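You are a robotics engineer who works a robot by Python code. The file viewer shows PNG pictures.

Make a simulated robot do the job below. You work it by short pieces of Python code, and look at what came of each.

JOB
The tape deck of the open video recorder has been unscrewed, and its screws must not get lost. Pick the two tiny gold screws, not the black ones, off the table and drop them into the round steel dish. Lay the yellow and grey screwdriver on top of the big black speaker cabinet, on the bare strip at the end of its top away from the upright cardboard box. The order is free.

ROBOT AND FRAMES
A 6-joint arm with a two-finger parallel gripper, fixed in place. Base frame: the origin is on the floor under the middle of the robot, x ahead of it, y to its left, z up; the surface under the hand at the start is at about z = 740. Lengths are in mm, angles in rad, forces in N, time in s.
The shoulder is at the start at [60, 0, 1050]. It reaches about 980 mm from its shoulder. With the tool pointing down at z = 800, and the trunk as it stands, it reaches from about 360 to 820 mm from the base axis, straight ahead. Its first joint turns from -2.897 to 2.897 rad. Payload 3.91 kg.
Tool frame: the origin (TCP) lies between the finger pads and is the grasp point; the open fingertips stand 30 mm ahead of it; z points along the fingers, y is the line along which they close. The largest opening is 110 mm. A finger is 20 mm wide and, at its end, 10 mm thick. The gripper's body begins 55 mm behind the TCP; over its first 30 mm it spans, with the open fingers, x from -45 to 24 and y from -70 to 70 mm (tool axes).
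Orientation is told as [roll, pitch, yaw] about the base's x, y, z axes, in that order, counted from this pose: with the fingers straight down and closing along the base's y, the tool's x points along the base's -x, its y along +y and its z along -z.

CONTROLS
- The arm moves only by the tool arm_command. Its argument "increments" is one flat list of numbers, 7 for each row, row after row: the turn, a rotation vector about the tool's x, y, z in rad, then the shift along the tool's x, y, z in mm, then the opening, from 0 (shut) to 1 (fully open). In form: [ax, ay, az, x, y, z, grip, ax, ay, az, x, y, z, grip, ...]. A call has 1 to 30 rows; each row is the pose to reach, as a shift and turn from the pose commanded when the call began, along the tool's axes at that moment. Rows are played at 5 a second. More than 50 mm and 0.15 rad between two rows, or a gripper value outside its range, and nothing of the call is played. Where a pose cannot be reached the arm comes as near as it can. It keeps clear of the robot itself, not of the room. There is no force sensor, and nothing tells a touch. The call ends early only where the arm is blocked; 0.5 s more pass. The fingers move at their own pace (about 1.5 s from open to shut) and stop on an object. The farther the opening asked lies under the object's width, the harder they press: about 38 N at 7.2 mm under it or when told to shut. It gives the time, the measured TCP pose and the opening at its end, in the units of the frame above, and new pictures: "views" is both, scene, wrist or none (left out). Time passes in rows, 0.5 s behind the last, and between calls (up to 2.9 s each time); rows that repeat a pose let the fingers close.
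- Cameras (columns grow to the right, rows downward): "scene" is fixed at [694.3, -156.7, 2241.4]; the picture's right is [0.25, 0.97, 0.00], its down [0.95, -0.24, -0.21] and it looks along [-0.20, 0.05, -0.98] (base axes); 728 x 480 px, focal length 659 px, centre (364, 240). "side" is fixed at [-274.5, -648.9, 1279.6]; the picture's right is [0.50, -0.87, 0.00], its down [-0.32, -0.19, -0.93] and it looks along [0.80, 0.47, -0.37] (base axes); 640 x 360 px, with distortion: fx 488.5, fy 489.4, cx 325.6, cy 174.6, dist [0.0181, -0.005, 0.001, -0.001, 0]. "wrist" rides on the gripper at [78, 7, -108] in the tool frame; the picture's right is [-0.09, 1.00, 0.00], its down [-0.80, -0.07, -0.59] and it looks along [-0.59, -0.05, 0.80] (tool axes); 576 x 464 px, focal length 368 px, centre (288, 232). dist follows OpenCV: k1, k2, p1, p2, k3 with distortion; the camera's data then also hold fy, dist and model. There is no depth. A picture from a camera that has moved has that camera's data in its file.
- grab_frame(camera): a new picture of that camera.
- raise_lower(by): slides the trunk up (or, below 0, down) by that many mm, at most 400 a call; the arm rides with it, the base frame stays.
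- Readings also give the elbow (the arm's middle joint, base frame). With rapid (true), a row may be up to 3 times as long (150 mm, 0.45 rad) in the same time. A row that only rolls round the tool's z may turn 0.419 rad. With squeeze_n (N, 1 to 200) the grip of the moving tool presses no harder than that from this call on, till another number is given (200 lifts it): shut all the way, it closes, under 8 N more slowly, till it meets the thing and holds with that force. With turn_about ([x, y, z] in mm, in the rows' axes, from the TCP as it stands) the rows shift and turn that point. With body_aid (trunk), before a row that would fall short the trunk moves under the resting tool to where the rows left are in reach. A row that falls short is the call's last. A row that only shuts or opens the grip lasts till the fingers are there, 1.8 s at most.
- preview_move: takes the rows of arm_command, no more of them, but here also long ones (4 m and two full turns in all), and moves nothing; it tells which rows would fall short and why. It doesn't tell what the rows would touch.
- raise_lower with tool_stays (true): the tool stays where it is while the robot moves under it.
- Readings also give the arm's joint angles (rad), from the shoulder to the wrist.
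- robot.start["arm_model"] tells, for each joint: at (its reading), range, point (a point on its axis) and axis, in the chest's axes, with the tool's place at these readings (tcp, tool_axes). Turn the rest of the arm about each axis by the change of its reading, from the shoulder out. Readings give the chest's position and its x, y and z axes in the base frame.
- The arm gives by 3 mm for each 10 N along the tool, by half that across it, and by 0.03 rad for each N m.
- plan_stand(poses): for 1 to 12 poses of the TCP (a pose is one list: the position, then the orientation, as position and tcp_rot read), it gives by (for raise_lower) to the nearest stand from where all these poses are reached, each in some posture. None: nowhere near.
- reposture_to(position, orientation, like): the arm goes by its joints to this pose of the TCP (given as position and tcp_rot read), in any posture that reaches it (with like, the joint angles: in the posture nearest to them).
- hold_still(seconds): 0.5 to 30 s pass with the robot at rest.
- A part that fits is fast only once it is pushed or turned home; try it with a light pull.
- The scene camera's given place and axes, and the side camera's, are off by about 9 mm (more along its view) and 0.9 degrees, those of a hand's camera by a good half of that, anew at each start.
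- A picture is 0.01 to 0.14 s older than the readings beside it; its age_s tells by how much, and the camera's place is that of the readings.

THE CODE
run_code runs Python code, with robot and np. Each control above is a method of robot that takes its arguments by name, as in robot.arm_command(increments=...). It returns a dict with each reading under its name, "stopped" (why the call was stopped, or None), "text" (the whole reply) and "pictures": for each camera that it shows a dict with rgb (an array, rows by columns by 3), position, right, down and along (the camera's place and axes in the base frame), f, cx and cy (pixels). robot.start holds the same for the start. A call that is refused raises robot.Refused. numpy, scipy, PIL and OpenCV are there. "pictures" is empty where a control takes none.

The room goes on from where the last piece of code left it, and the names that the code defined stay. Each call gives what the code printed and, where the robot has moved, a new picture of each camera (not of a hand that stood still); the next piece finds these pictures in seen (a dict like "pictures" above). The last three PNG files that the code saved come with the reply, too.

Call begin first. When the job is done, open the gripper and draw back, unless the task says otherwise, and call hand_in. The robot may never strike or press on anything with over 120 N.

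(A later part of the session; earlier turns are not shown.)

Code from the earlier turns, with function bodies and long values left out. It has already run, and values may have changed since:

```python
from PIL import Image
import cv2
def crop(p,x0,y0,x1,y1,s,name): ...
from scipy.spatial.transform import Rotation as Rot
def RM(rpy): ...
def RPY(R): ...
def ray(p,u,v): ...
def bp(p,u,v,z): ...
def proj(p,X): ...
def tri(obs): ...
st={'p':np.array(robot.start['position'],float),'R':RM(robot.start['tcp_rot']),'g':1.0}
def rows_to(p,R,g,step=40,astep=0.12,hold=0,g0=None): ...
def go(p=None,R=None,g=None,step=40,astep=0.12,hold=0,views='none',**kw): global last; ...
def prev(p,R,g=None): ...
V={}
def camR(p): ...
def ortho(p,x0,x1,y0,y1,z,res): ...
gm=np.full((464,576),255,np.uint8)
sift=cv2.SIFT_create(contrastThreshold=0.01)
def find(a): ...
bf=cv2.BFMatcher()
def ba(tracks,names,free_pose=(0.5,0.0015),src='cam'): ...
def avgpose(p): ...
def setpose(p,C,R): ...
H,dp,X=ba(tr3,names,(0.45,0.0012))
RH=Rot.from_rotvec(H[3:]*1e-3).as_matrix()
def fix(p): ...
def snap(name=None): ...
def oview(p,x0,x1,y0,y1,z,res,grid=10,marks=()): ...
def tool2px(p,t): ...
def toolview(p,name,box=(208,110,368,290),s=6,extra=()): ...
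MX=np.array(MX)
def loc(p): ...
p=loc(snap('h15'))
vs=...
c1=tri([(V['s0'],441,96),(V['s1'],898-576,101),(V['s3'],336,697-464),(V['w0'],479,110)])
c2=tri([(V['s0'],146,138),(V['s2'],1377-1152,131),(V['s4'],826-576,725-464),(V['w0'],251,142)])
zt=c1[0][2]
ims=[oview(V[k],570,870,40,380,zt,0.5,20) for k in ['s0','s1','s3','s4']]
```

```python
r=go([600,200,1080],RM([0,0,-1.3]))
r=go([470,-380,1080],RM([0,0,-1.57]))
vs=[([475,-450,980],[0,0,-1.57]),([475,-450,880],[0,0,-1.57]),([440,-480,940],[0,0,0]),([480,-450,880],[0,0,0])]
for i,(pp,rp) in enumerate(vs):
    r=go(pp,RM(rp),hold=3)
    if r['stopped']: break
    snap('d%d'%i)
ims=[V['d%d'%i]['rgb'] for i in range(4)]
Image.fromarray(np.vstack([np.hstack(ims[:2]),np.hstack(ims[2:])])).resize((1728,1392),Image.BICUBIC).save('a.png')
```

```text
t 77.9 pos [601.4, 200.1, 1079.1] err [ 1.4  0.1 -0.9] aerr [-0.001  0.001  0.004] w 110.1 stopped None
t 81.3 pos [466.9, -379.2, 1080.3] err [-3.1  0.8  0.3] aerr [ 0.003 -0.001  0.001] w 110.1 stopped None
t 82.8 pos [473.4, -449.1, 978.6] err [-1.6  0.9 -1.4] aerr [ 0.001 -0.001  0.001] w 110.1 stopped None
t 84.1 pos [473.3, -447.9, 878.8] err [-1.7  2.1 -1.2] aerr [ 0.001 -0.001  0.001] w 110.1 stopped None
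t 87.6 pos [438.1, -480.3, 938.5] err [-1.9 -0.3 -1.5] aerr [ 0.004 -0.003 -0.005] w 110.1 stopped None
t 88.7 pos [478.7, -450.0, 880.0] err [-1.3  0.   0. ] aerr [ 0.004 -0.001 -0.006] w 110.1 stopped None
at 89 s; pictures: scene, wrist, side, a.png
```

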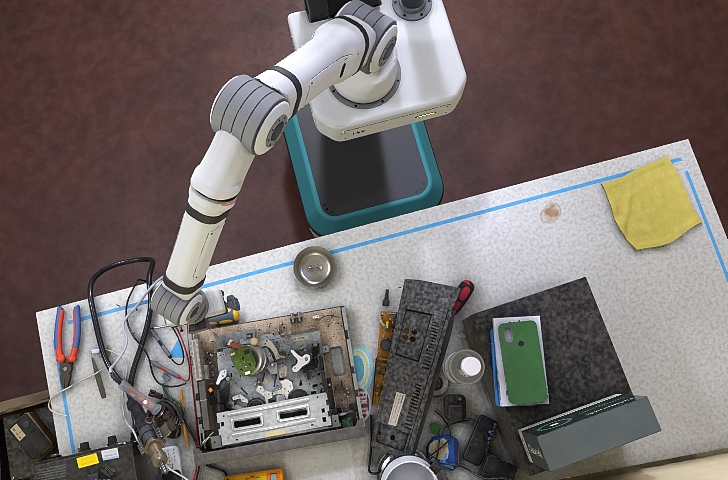

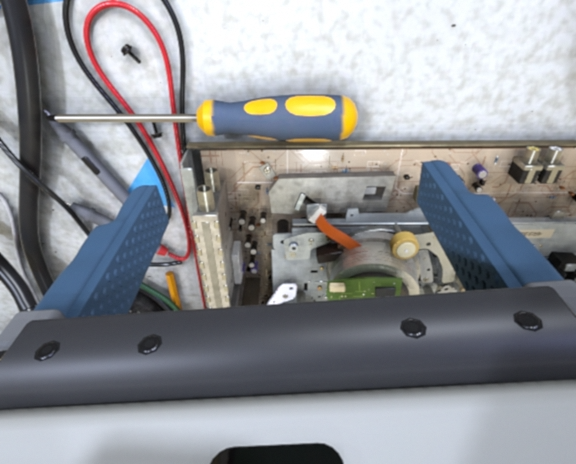

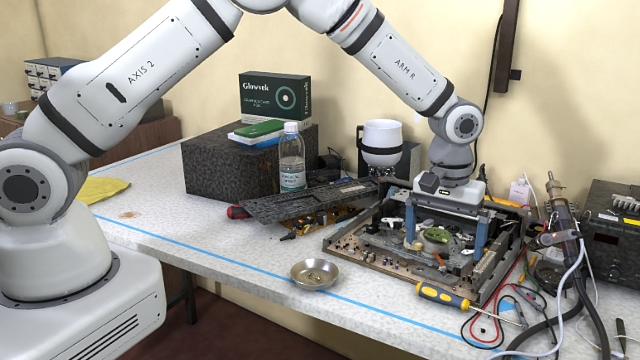

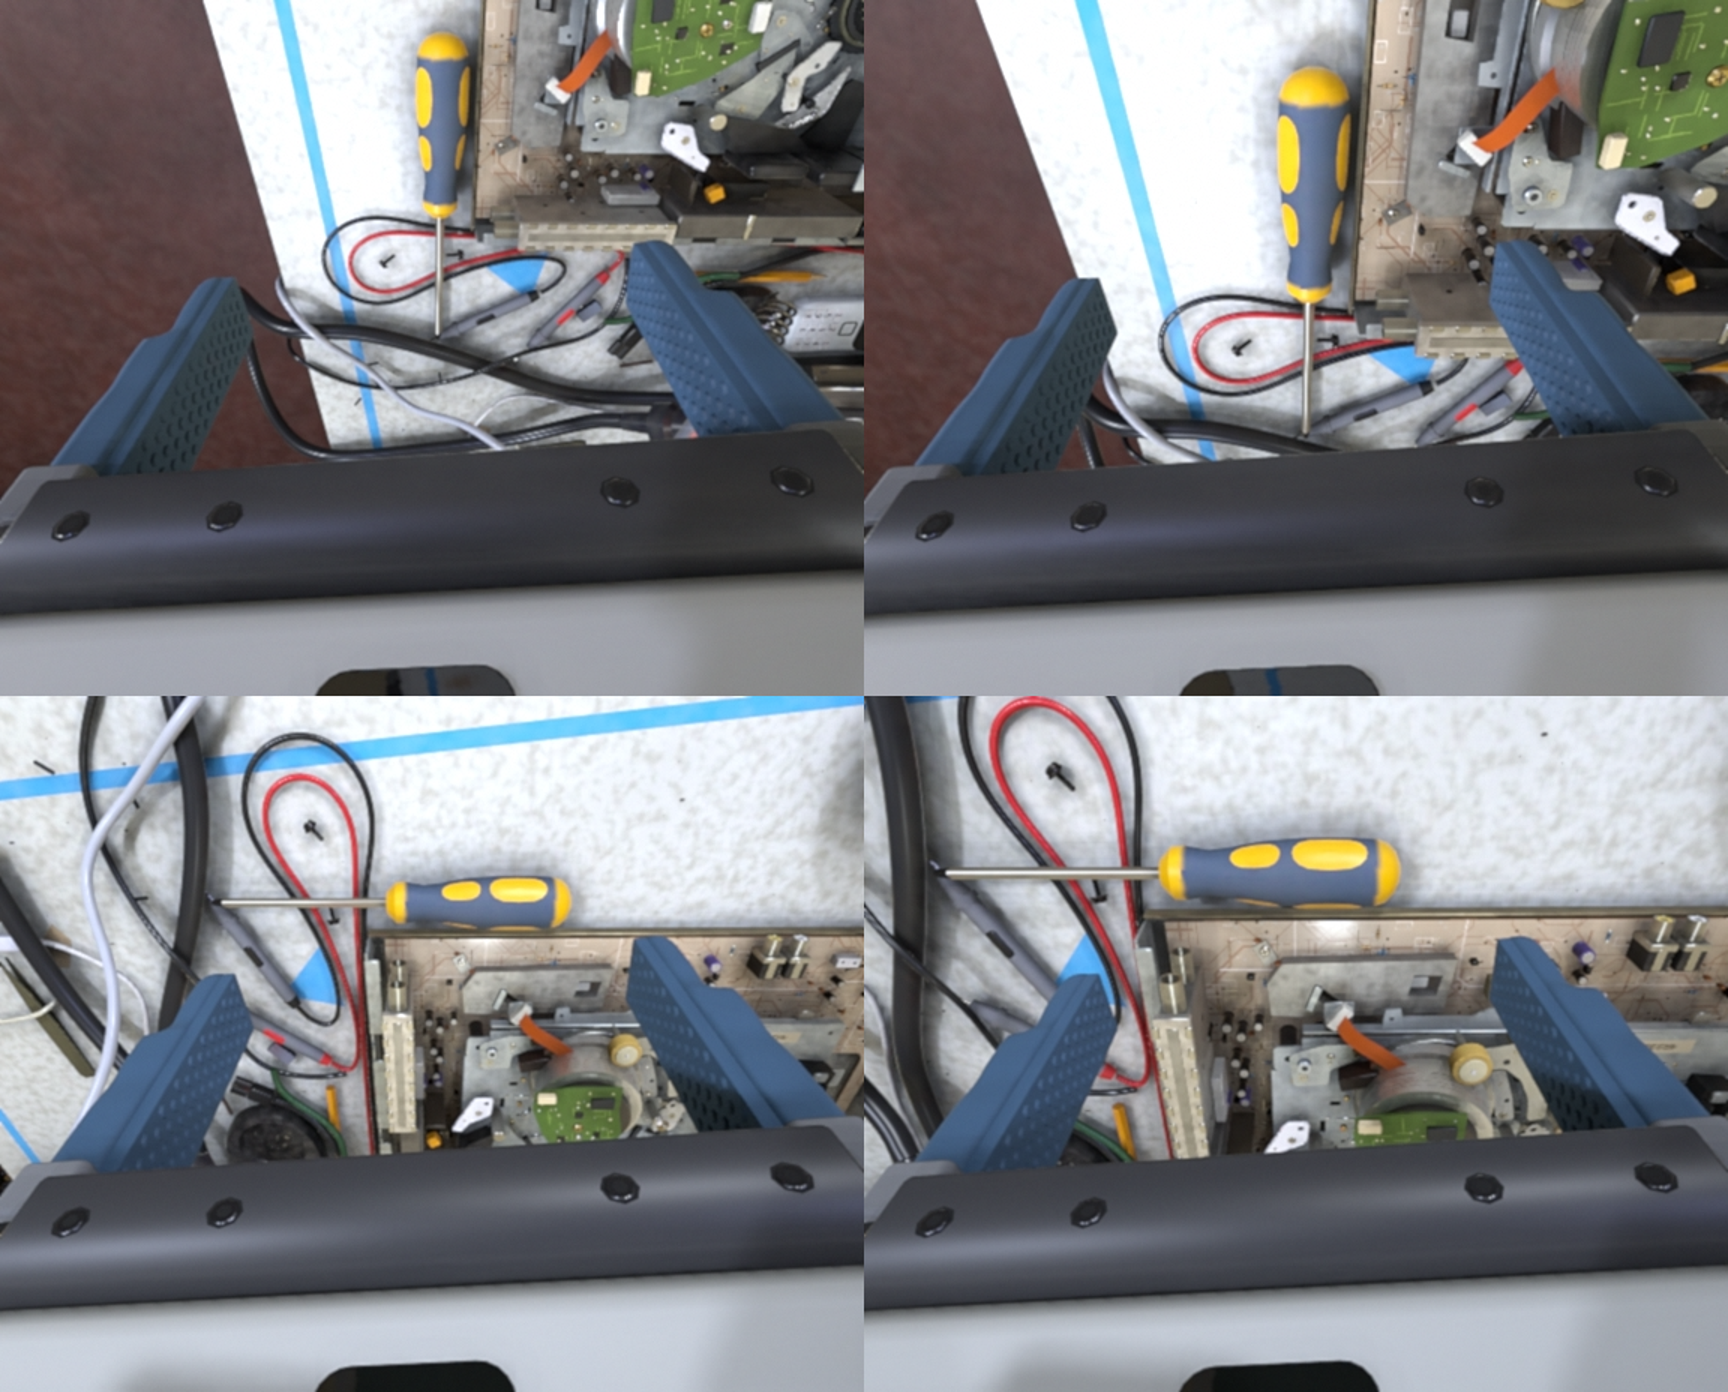

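```python
for k in ['d0','d1','d2','d3']: loc(V[k])
print('tip',tri([(V['d0'],437/1.5,340/1.5),(V['d1'],(1304-864)/1.5,437/1.5),(V['d2'],211/1.5,(902-696)/1.5),(V['d3'],(934-864)/1.5,(873-696)/1.5)]))
print('neck',tri([(V['d0'],439/1.5,216/1.5),(V['d1'],(1309-864)/1.5,301/1.5),(V['d2'],386/1.5,(903-696)/1.5),(V['d3'],(1159-864)/1.5,(874-696)/1.5)]))
ims=[oview(V[k],440,530,-630,-390,754,0.2,10) for k in ['d1','d2','d3']]
Image.fromarray(np.vstack(ims)).save('a.png')
ims=[oview(V[k],480,540,-540,-390,z,0.2,10) for k in ['d1','d3','c1','c7'] for z in (746,752)]
Image.fromarray(np.vstack([np.hstack(ims[i:i+2]) for i in range(0,8,2)])).save('b.png')
print([V[k]['position'] for k in ['d1','d3','c1','c7']])
m=(MX[:,0]>498)&(MX[:,0]<540)&(MX[:,1]>-520)&(MX[:,1]<-340);print(MX[m])
```

```text
loc n 33 med 0.14827493895549537 tcp [ 470.376 -443.378  980.185] read [ 473.4 -449.1  978.6] rpy [ 0.014 -0.025 -1.568] tip [ 470.807 -444.136  950.197]
loc n 15 med 0.17786654248978095 tcp [ 468.403 -446.623  878.124] read [ 473.3 -447.9  878.8] rpy [ 0.031 -0.014 -1.561] tip [ 469.322 -447.049  848.141]
loc n 377 med 0.13073686147532726 tcp [ 439.167 -480.181  939.579] read [ 438.1 -480.3  938.5] rpy [ 0.004  0.    -0.003] tip [ 439.163 -480.061  909.579]
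loc n 276 med 0.15575213053023163 tcp [ 479.402 -450.859  879.748] read [ 478.7 -450.   880. ] rpy [ 0.003 -0.    -0.004] tip [ 479.405 -450.775  849.749]
tip (array([ 462.97 , -605.906,  753.726]), [1.51, 0.77, 0.4, 0.5])
neck (array([ 472.763, -508.695,  755.264]), [0.59, 0.49, 0.24, 0.34])
[array([ 471.596, -364.86 ,  986.69 ]), array([ 399.275, -443.518,  989.328]), array([ 384.157, -365.874,  989.514]), array([ 370.05 , -220.423, 1003.249])]
[[ 517.837 -490.435  750.104]
 [ 518.292 -483.099  750.367]
 [ 522.06  -447.039  758.205]
 [ 512.355 -419.005  750.225]
 [ 518.895 -395.408  750.461]
 [ 519.11  -392.1    750.456]
 [ 518.961 -391.87   750.897]
 [ 526.6   -348.137  760.482]
 [ 524.509 -346.476  756.112]
 [ 501.12  -503.661  750.549]
 [ 501.811 -474.781  750.588]
 [ 524.737 -377.686  750.635]
 [ 530.402 -370.525  752.275]
 [ 520.692 -360.214  750.802]
 [ 523.223 -342.563  751.764]
 [ 532.232 -366.292  750.476]
 [ 520.817 -400.694  750.769]
 [ 530.462 -397.633  759.033]
 [ 517.342 -351.159  750.796]
 [ 527.632 -370.646  751.538]
 [ 514.562 -442.907  750.55 ]
 [ 534.01  -497.362  751.796]
 [ 522.297 -491.627  749.617]
 [ 525.358 -490.447  751.122]
 [ 518.252 -373.453  749.93 ]
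 [ 513.86  -372.705  750.567]
 [ 522.033 -364.891  750.652]
 [ 519.302 -362.877  751.235]
 [ 519.832 -351.219  751.251]
 [ 500.579 -352.356  739.785]
 [ 500.648 -352.415  739.614]
 [ 523.255 -348.44   750.56 ]
 [ 532.318 -343.893  751.596]
 [ 517.343 -433.819  752.22 ]
 [ 515.347 -432.571  751.906]
 [ 515.996 -428.1    750.977]
 [ 512.431 -424.966  752.241]
 [ 517.143 -414.753  749.938]
 [ 520.464 -410.712  750.544]
 [ 505.376 -398.2    737.993]
 [ 518.178 -389.886  750.373]
 [ 523.319 -413.027  751.252]
 [ 520.077 -375.519  750.715]
 [ 502.214 -377.149  739.037]
 [ 539.968 -371.675  750.714]
 [ 521.99  -368.129  751.871]
 [ 507.533 -367.482  739.875]
 [ 520.737 -366.84   750.7  ]
 [ 503.391 -387.629  740.39 ]
 [ 507.467 -362.822  741.146]
 [ 514.409 -353.337  750.979]
 [ 504.057 -352.308  739.866]
 [ 527.318 -347.976  751.71 ]
 [ 522.378 -360.699  750.692]
 [ 506.723 -350.478  740.126]
 [ 537.116 -356.351  752.473]
 [ 535.05  -355.691  751.359]
 [ 526.892 -348.556  759.511]
 [ 522.367 -395.616  750.222]
 [ 538.064 -394.505  755.619]
 [ 516.716 -392.773  750.975]
 [ 522.457 -350.26   750.656]
 [ 533.401 -364.371  751.048]
 [ 505.573 -385.745  739.619]
 [ 527.643 -374.252  752.171]
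 [ 517.343 -351.121  750.768]]
at 89 s; pictures: a.png, b.png
```

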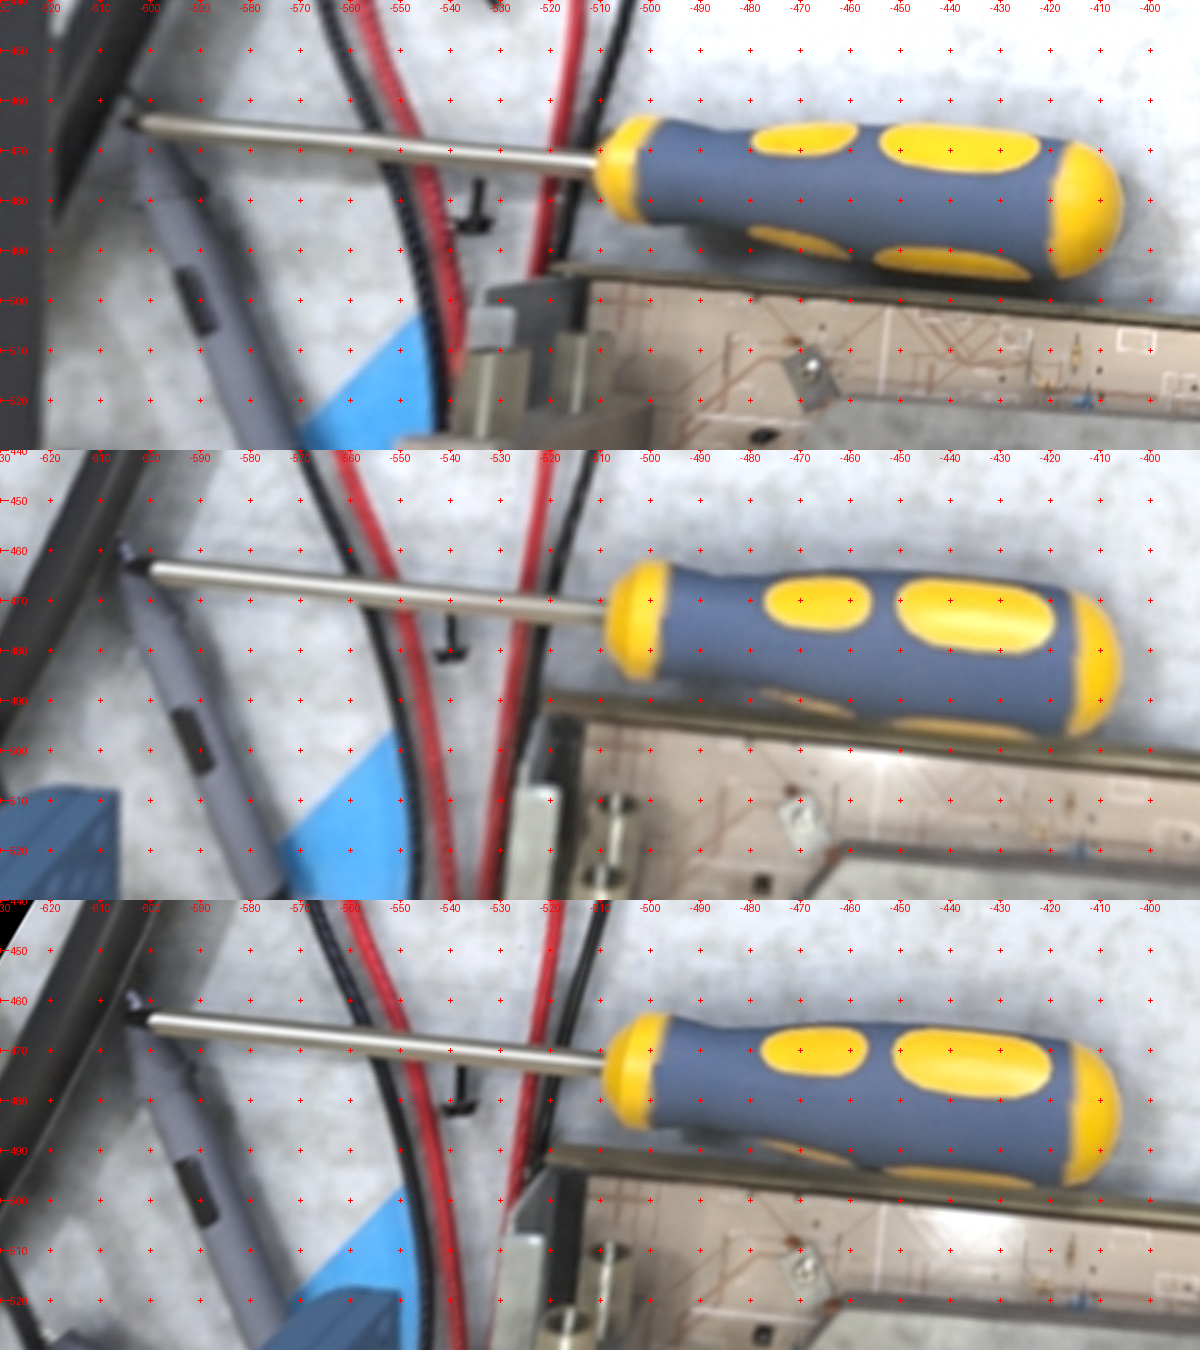

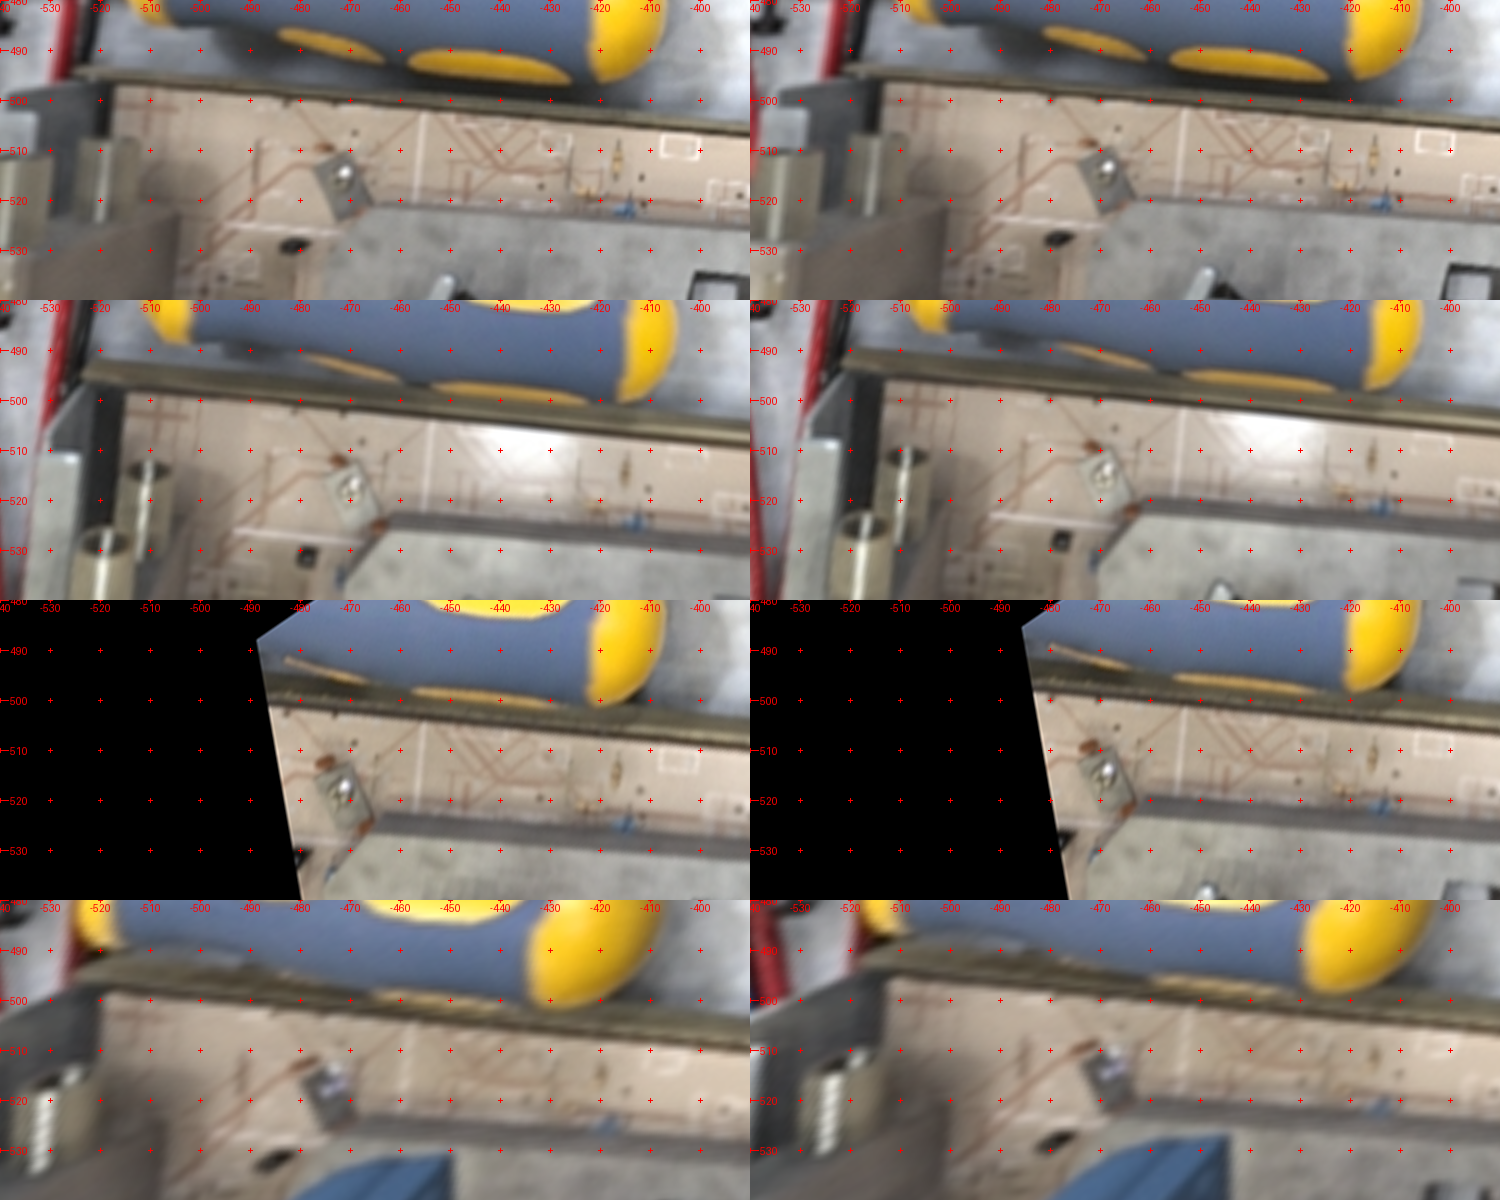

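```python
for k,rd in [('d0',[473.4,-449.1,978.6]),('d1',[473.3,-447.9,878.8])]:
    p=V[k];C,R=p['raw'];setpose(p,C+R@H[:3],R@RH)
print('tip',tri([(V['d0'],437/1.5,340/1.5),(V['d1'],(1304-864)/1.5,437/1.5),(V['d2'],211/1.5,(902-696)/1.5),(V['d3'],(934-864)/1.5,(873-696)/1.5)]))
print('neck',tri([(V['d0'],439/1.5,216/1.5),(V['d1'],(1309-864)/1.5,301/1.5),(V['d2'],386/1.5,(903-696)/1.5),(V['d3'],(1159-864)/1.5,(874-696)/1.5)]))
yawS=-1.668
RG=RM([0,0,yawS])@Rot.from_rotvec([-np.radians(15),0,0]).as_matrix();print(RG)
CG=np.array([478.6,-450,754.5])
TG=CG-24*RG[:,2];print(TG)
r=go([470,-450,900],RM([0,0,yawS]),g=0.35,squeeze_n=200)
prev(TG,RG)
r=go(TG-45*RG[:,2],RG,step=20,hold=3)
p=snap('g1')
axd=np.array([0.097,0.995,0])
ring=[CG+14.7*(np.cos(a)*RG[:,1]+np.sin(a)*RG[:,2]) for a in np.arange(0,6.28,0.26)]
toolview(p,'a.png',box=(168,20,408,290),s=4,extra=ring+[CG+axd*t for t in (-60,-30,0,30,44)])
```

```text
tip (array([ 463.516, -606.542,  750.388]), [1.2, 0.82, 0.53, 1.08])
neck (array([ 473.629, -508.926,  752.294]), [1.65, 0.96, 0.05, 0.9])
[[ 0.097  0.961  0.258]
 [ 0.995 -0.094 -0.025]
 [ 0.     0.259 -0.966]]
[ 472.418 -449.397  777.682]
t 92.0 pos [471.5, -449.5, 900.1] err [1.5 0.5 0.1] aerr [-0.002 -0.001 -0.001] w 38.4 stopped None
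every row is in reach
t 93.5 pos [459.8, -447.8, 818.7] err [-1.   0.5 -2.4] aerr [-0.001  0.001 -0.004] w 38.4 stopped None
at 94 s; pictures: scene, wrist, side, a.png
```

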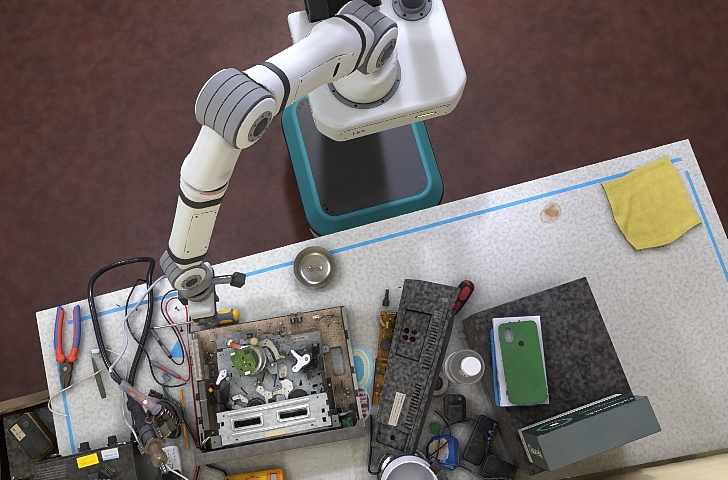

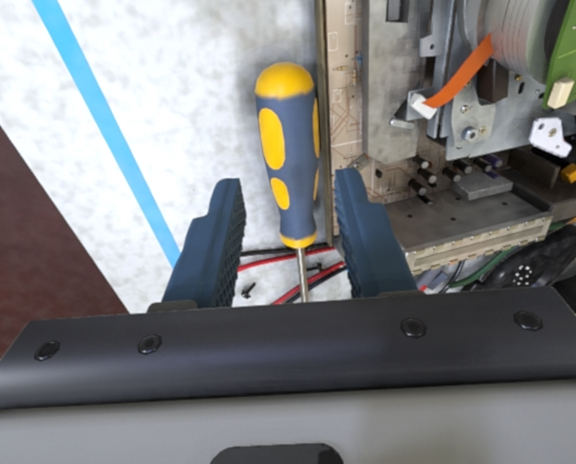

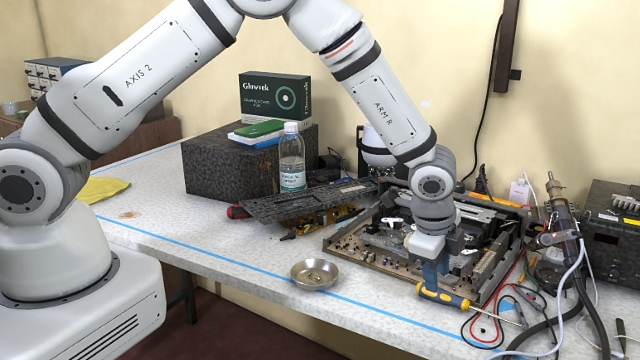

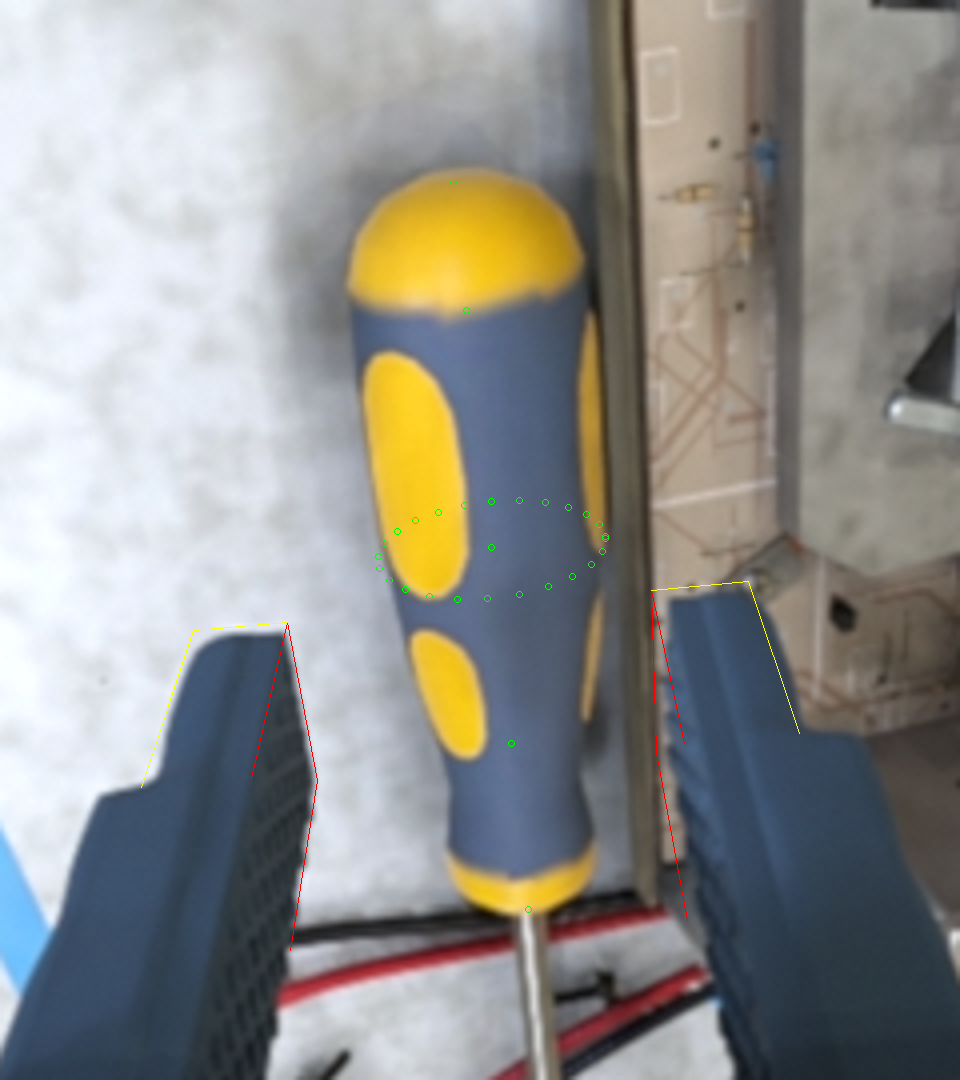

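```python
r=go(TG-12*RG[:,2],RG,step=8,hold=2)
p=snap('g2')
toolview(p,'a.png',box=(168,60,408,300),s=4,extra=ring)
print(p['R'].T@(CG-p['tcp']))
r=go(TG-1*RG[:,2],RG,step=3,hold=2)
p=snap('g3')
print(p['R'].T@(CG-p['tcp']))
toolview(p,'b.png',box=(168,60,408,300),s=4,extra=ring)
sd=robot.grab_frame(camera='side')['pictures']['side']
crop(sd,390,230,510,330,8,'c.png')
```

```text
t 95.0 pos [469.8, -448.1, 788.7] err [ 0.5  1.  -0.6] aerr [-0.001  0.001 -0.004] w 38.4 stopped None
[-0.967 -0.182 35.351]
t 96.3 pos [471.2, -448.6, 779.2] err [-1.   0.8  0.6] aerr [-0.001  0.001 -0.002] w 38.4 stopped None
[-0.636  0.874 25.8  ]
at 96 s; pictures: scene, wrist, side, a.png, b.png, c.png
```

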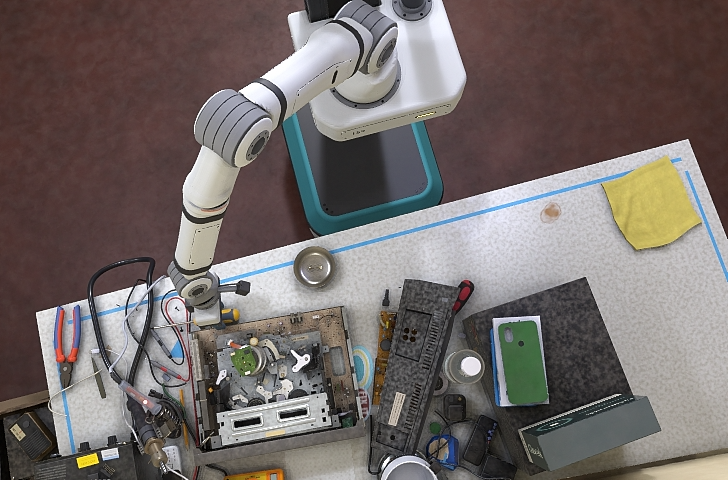

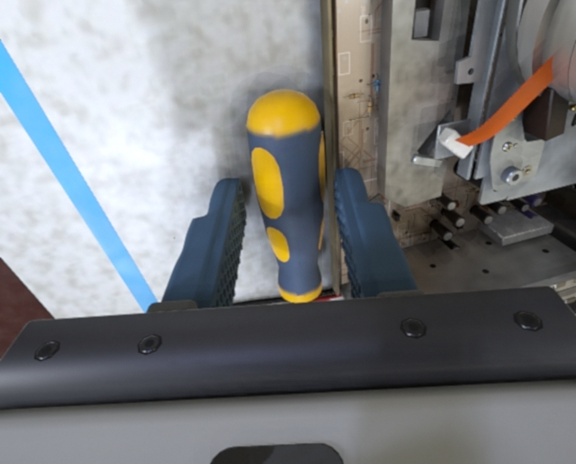

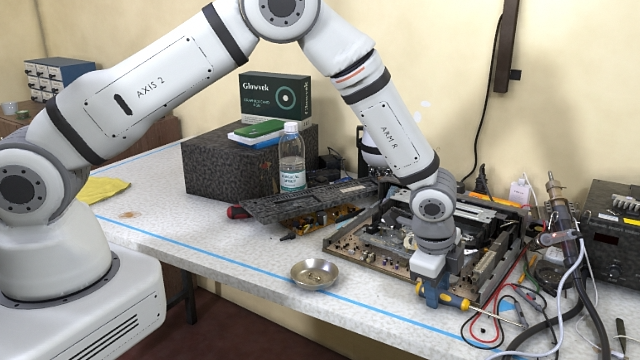

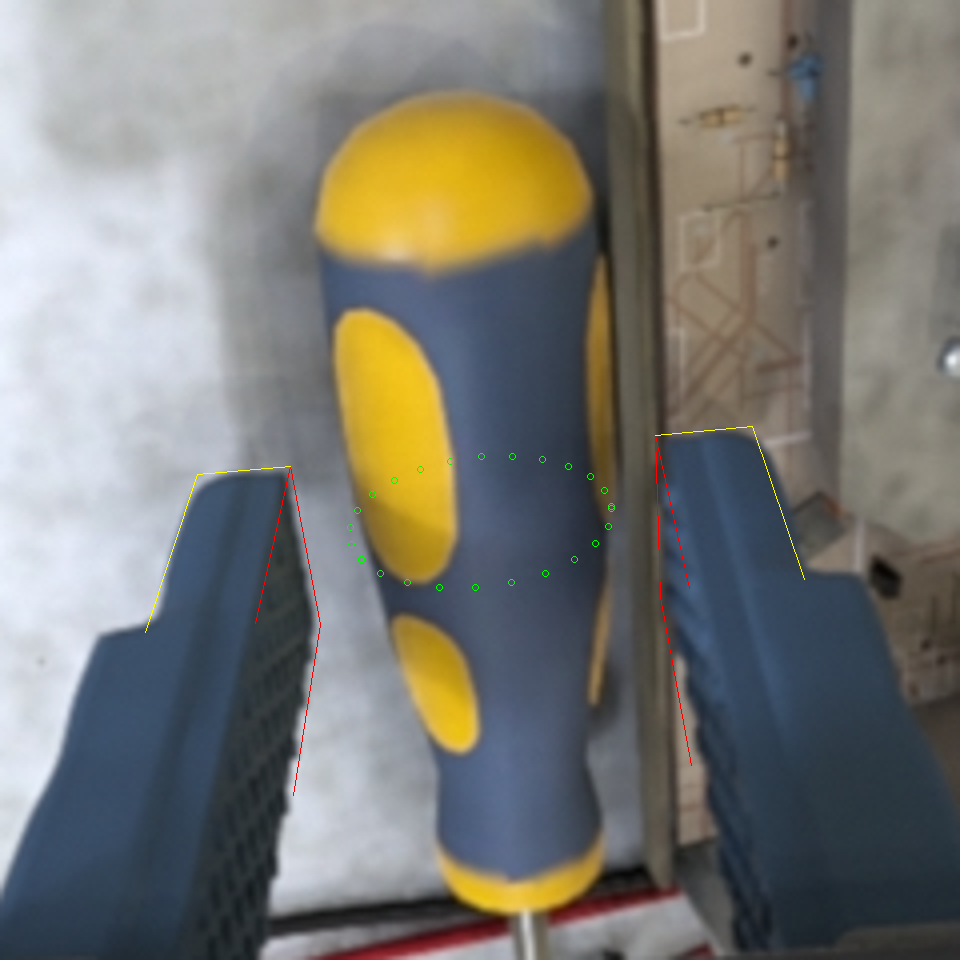

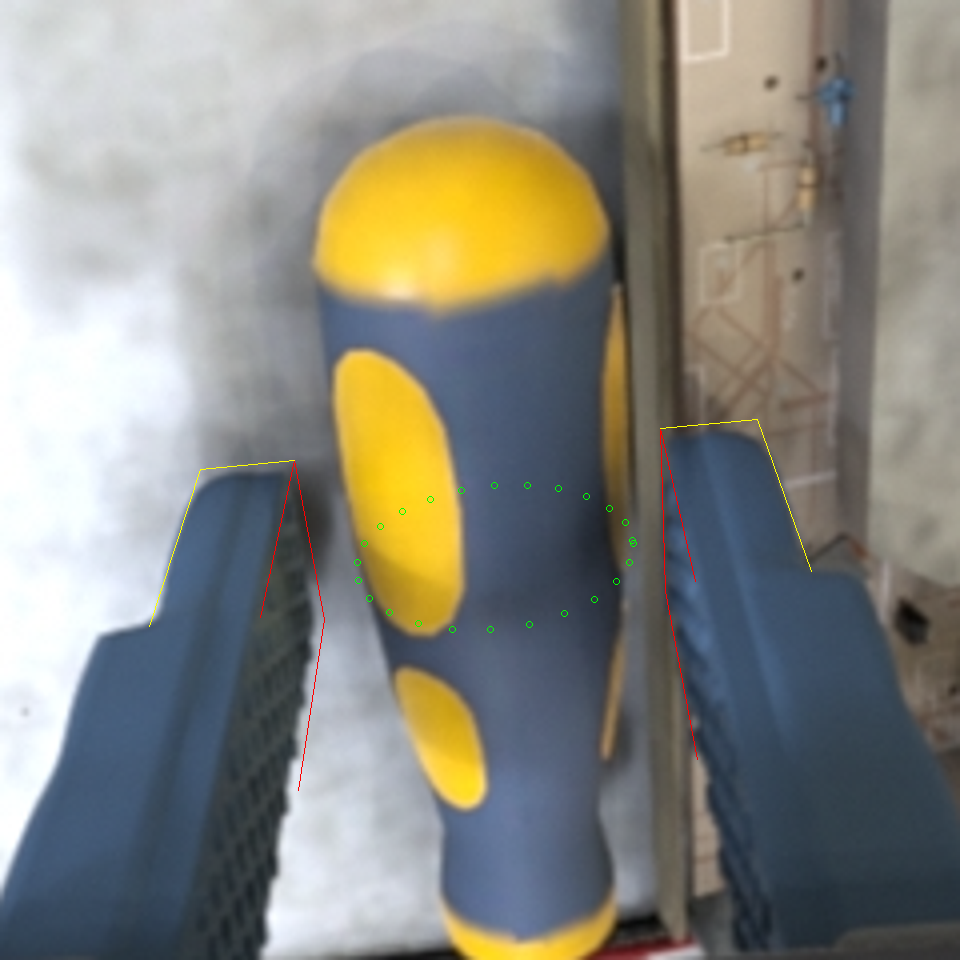

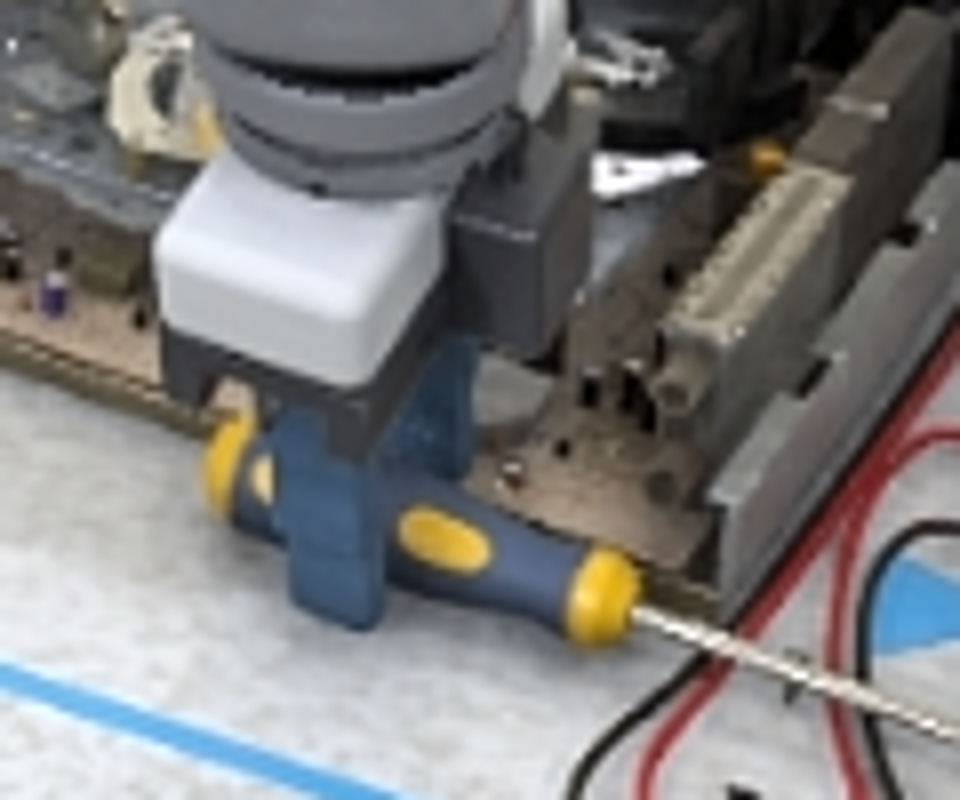

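```python
r=go(TG+0.4*RG[:,2]+0.4*RG[:,1],RG,step=1,hold=2)
r=go(g=0.0,hold=5,squeeze_n=28)
p=snap('g4'); Tgrasp=st['p'].copy(); Tread=np.array(r['position'])
toolview(p,'a.png',box=(168,60,408,300),s=4,extra=ring)
r=go(st['p']+[-2,0,25],step=4,hold=2)
p=snap('g5')
toolview(p,'b.png',box=(168,60,408,300),s=4)
sd=robot.grab_frame(camera='side')['pictures']['side']
crop(sd,390,230,550,340,7,'c.png')
```

```text
t 97.2 pos [471.8, -449.0, 775.7] err [-1.1  0.4 -1.7] aerr [-0.001  0.001 -0.002] w 38.4 stopped None
t 99.2 pos [472.1, -448.2, 777.7] err [-0.8  1.2  0.3] aerr [-0.001  0.001 -0.004] w 27.5 stopped None
t 101.1 pos [469.7, -448.0, 801.6] err [-1.2  1.4 -0.8] aerr [ 0.001  0.002 -0.004] w 27.5 stopped None
at 101 s; pictures: scene, wrist, side, a.png, b.png, c.png
```

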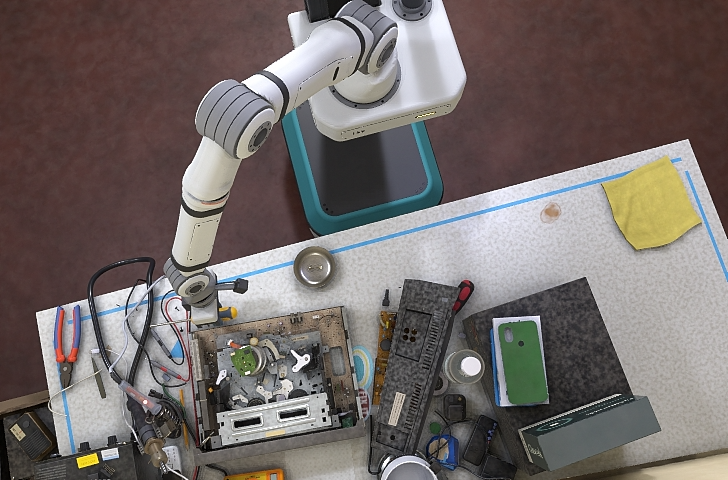

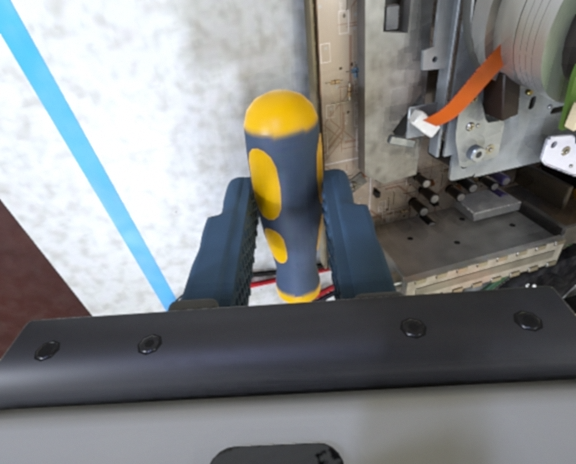

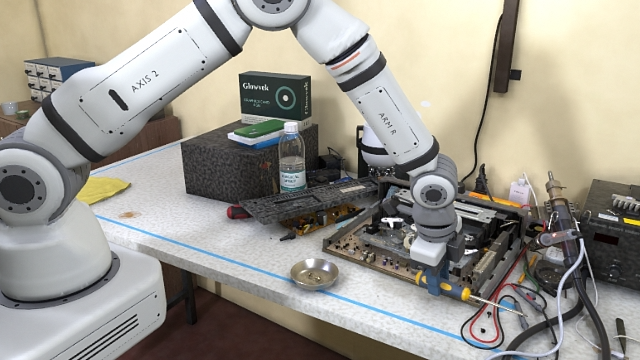

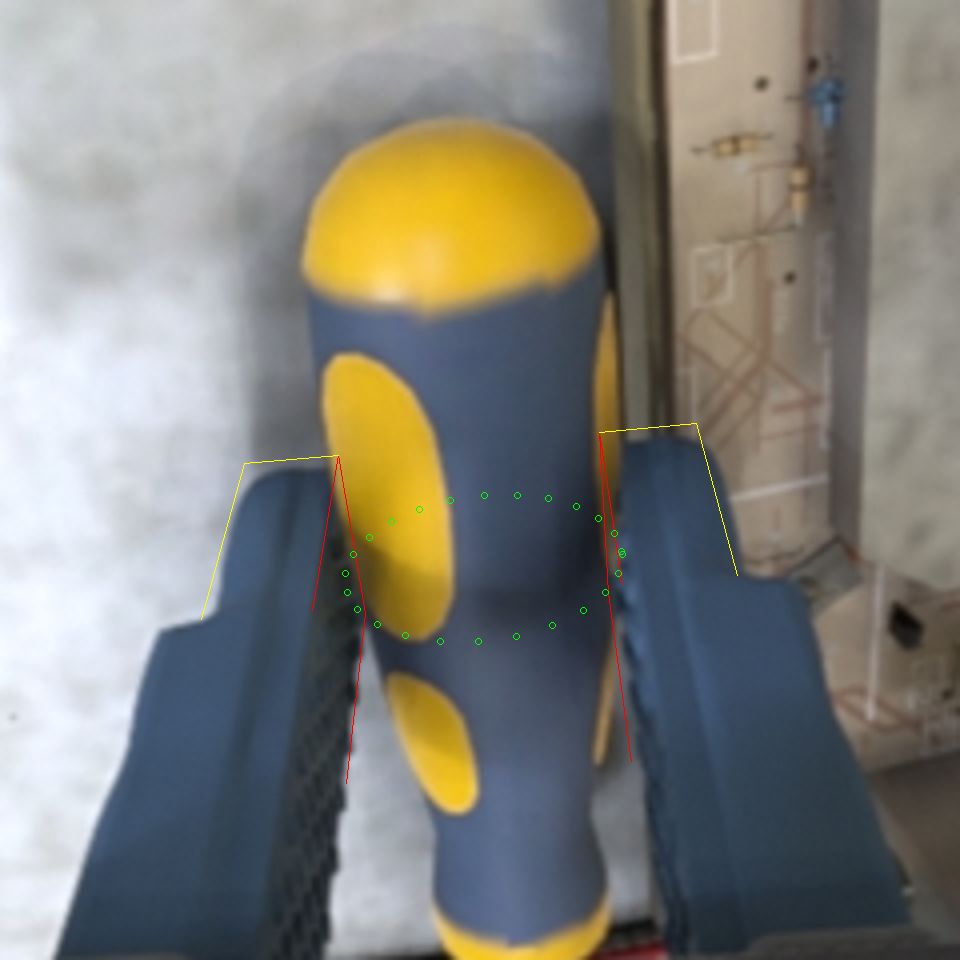

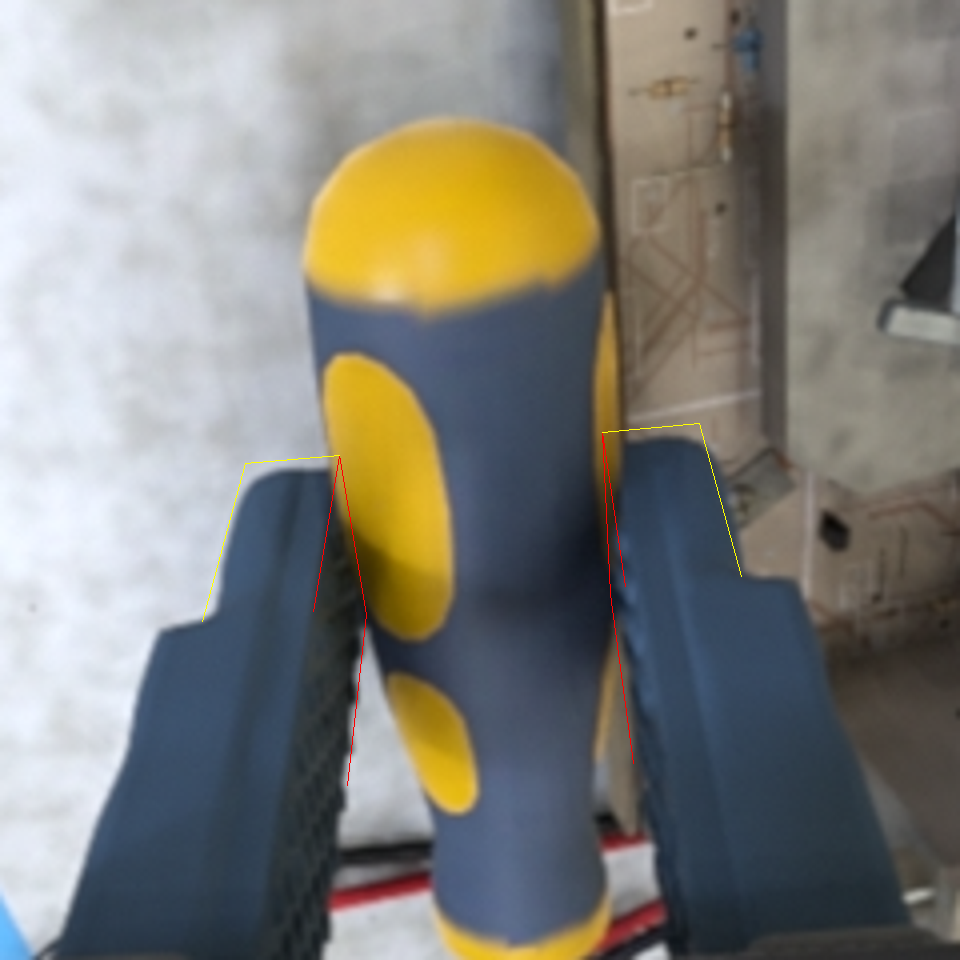

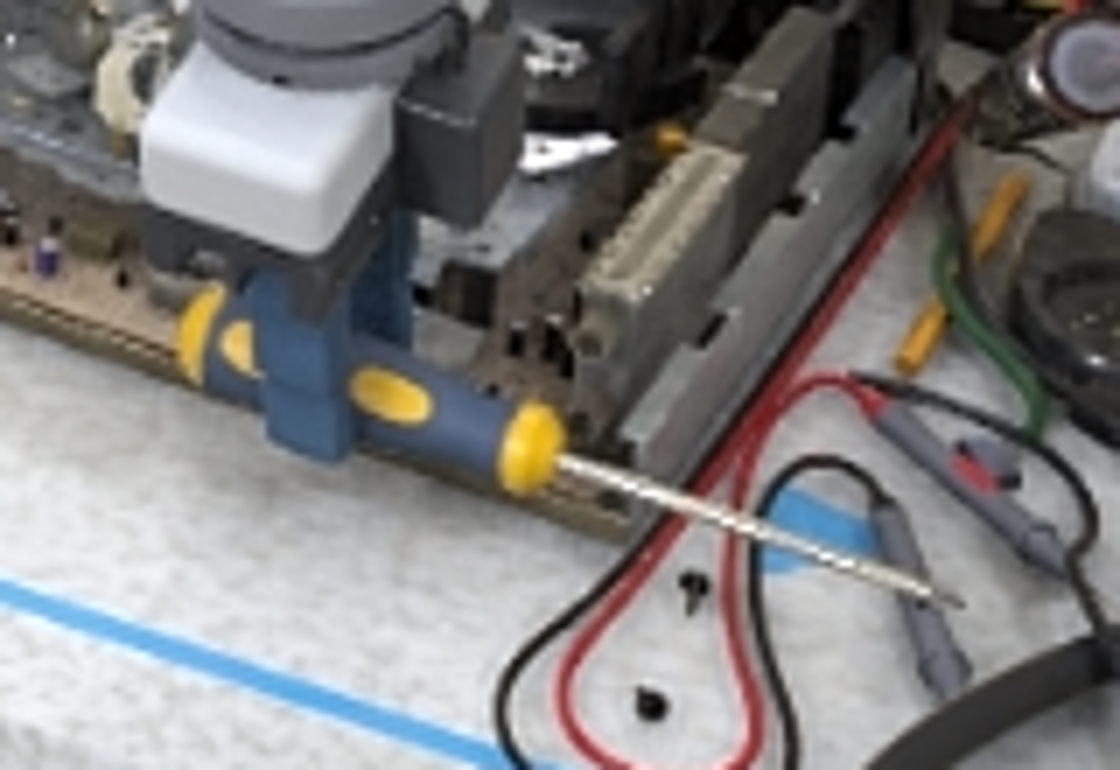

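```python
r=go([468,-430,860],step=12)
r=go([480,-380,1030],step=30)
yawP=-1.634
RP=RM([0,0,yawP])@Rot.from_rotvec([-np.radians(15),0,0]).as_matrix()
off=RG.T@(CG-Tgrasp);print(off)
CP=np.array([649.6,268,754.5+887.7-739.8]);TP=CP-RP@off;print(TP)
prev([560,268,1030],RP)
r=go([560,268,1030],RP,step=35)
prev(TP,RP)
r=go(TP+[0,0,50],RP,step=20,hold=3)
p=snap('p1')
# top height by texture correlation
def ncc(a,b):
    a=a-a.mean();b=b-b.mean();return (a*b).sum()/np.sqrt((a*a).sum()*(b*b).sum())
Fs={}
ks=['s0','s1','s3','s4','p1']
for k in ks:
    im,u,v=ortho(V[k],625,800,200,320,888,0.4)
    m=cv2.remap(gm,u.astype('f4'),v.astype('f4'),cv2.INTER_NEAREST); m=cv2.erode(m,np.ones((9,9),np.uint8))
    g=cv2.cvtColor(im,cv2.COLOR_RGB2GRAY);g=np.clip(g.astype(float)*2.5,0,255).astype('u1')
    kp,de=sift.detectAndCompute(g,m);pts=np.array([q.pt for q in kp])-0.25
    Xo=np.c_[625+pts[:,1]*0.4,200+pts[:,0]*0.4,np.full(len(pts),888.)]
    Fs[k]=(Xo,np.array([proj(V[k],x) for x in Xo]),de)
for i,a in enumerate(ks):
    for b in ks[i+1:]:
        zs=[tri([(V[a],*Fs[a][1][m1.queryIdx]),(V[b],*Fs[b][1][m1.trainIdx])])[0][2] for m1,m2 in bf.knnMatch(Fs[a][2],Fs[b][2],k=2) if m1.distance<0.7*m2.distance and np.linalg.norm(Fs[a][0][m1.queryIdx]-Fs[b][0][m1.trainIdx])<6]
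        if zs: print(a,b,len(zs),round(np.median(zs),1),'base',round(np.linalg.norm(V[a]['position']-V[b]['position'])))
```

```text
t 102.8 pos [467.1, -429.5, 859.3] err [-0.9  0.5 -0.7] aerr [ 0.001  0.002 -0.002] w 27.5 stopped None
t 104.4 pos [478.8, -379.5, 1030.6] err [-1.2  0.5  0.6] aerr [ 0.001  0.002 -0.004] w 27.5 stopped None
[ 0.  -0.4 23.6]
[643.89  268.361 925.299]
every row is in reach
t 108.6 pos [560.6, 268.2, 1029.6] err [ 0.6  0.2 -0.4] aerr [ 0.     0.003 -0.001] w 27.0 stopped None
every row is in reach
t 110.5 pos [643.7, 270.3, 975.8] err [-0.2  1.9  0.5] aerr [ 0.     0.003 -0.001] w 27.5 stopped None
s0 s1 357 890.7 base 112
s0 s3 295 889.7 base 141
s0 s4 331 888.1 base 150
s0 p1 134 890.1 base 209
s1 s3 323 890.5 base 206
s1 s4 308 890.4 base 87
s1 p1 160 891.6 base 115
s3 s4 258 888.6 base 189
s3 p1 111 889.7 base 244
s4 p1 122 891.2 base 87
at 111 s; pictures: scene, wrist, side
```

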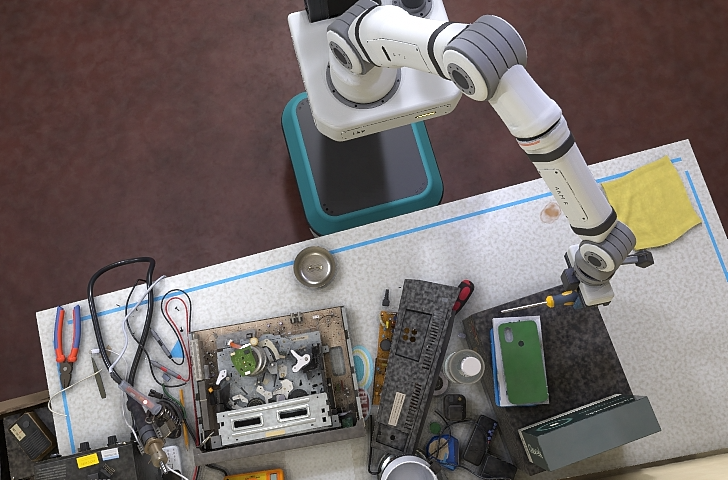

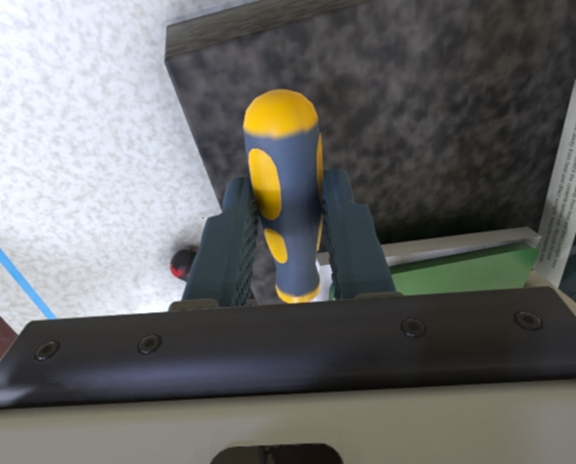

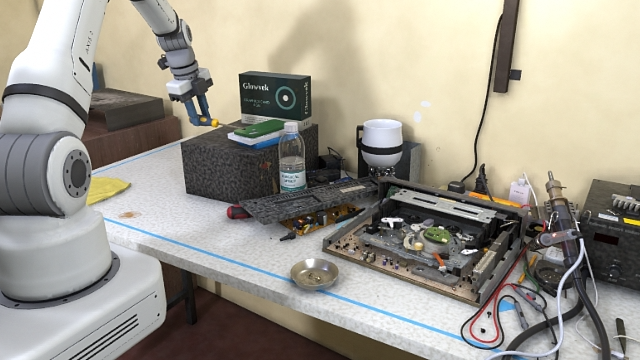

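```python
TP[2]=Tgrasp[2]+890-739.8;print(TP)
r=go(TP+[0,0,18],step=8,hold=3)
p=snap('p2')
sc=robot.grab_frame(camera='scene')['pictures']['scene']
crop(sc,460,260,620,350,8,'a.png')
sd=robot.grab_frame(camera='side')['pictures']['side']
crop(sd,165,90,305,190,8,'b.png')
Image.fromarray(oview(p,590,720,140,350,890,0.25,10)).point(lambda v:255*(v/255)**0.6).save('c.png')
```

```text
[643.89  268.361 927.599]
t 112.0 pos [643.1, 268.6, 945.4] err [-0.8  0.2 -0.2] aerr [ 0.     0.003 -0.001] w 27.2 stopped None
at 112 s; pictures: scene, wrist, side, a.png, b.png, c.png
```

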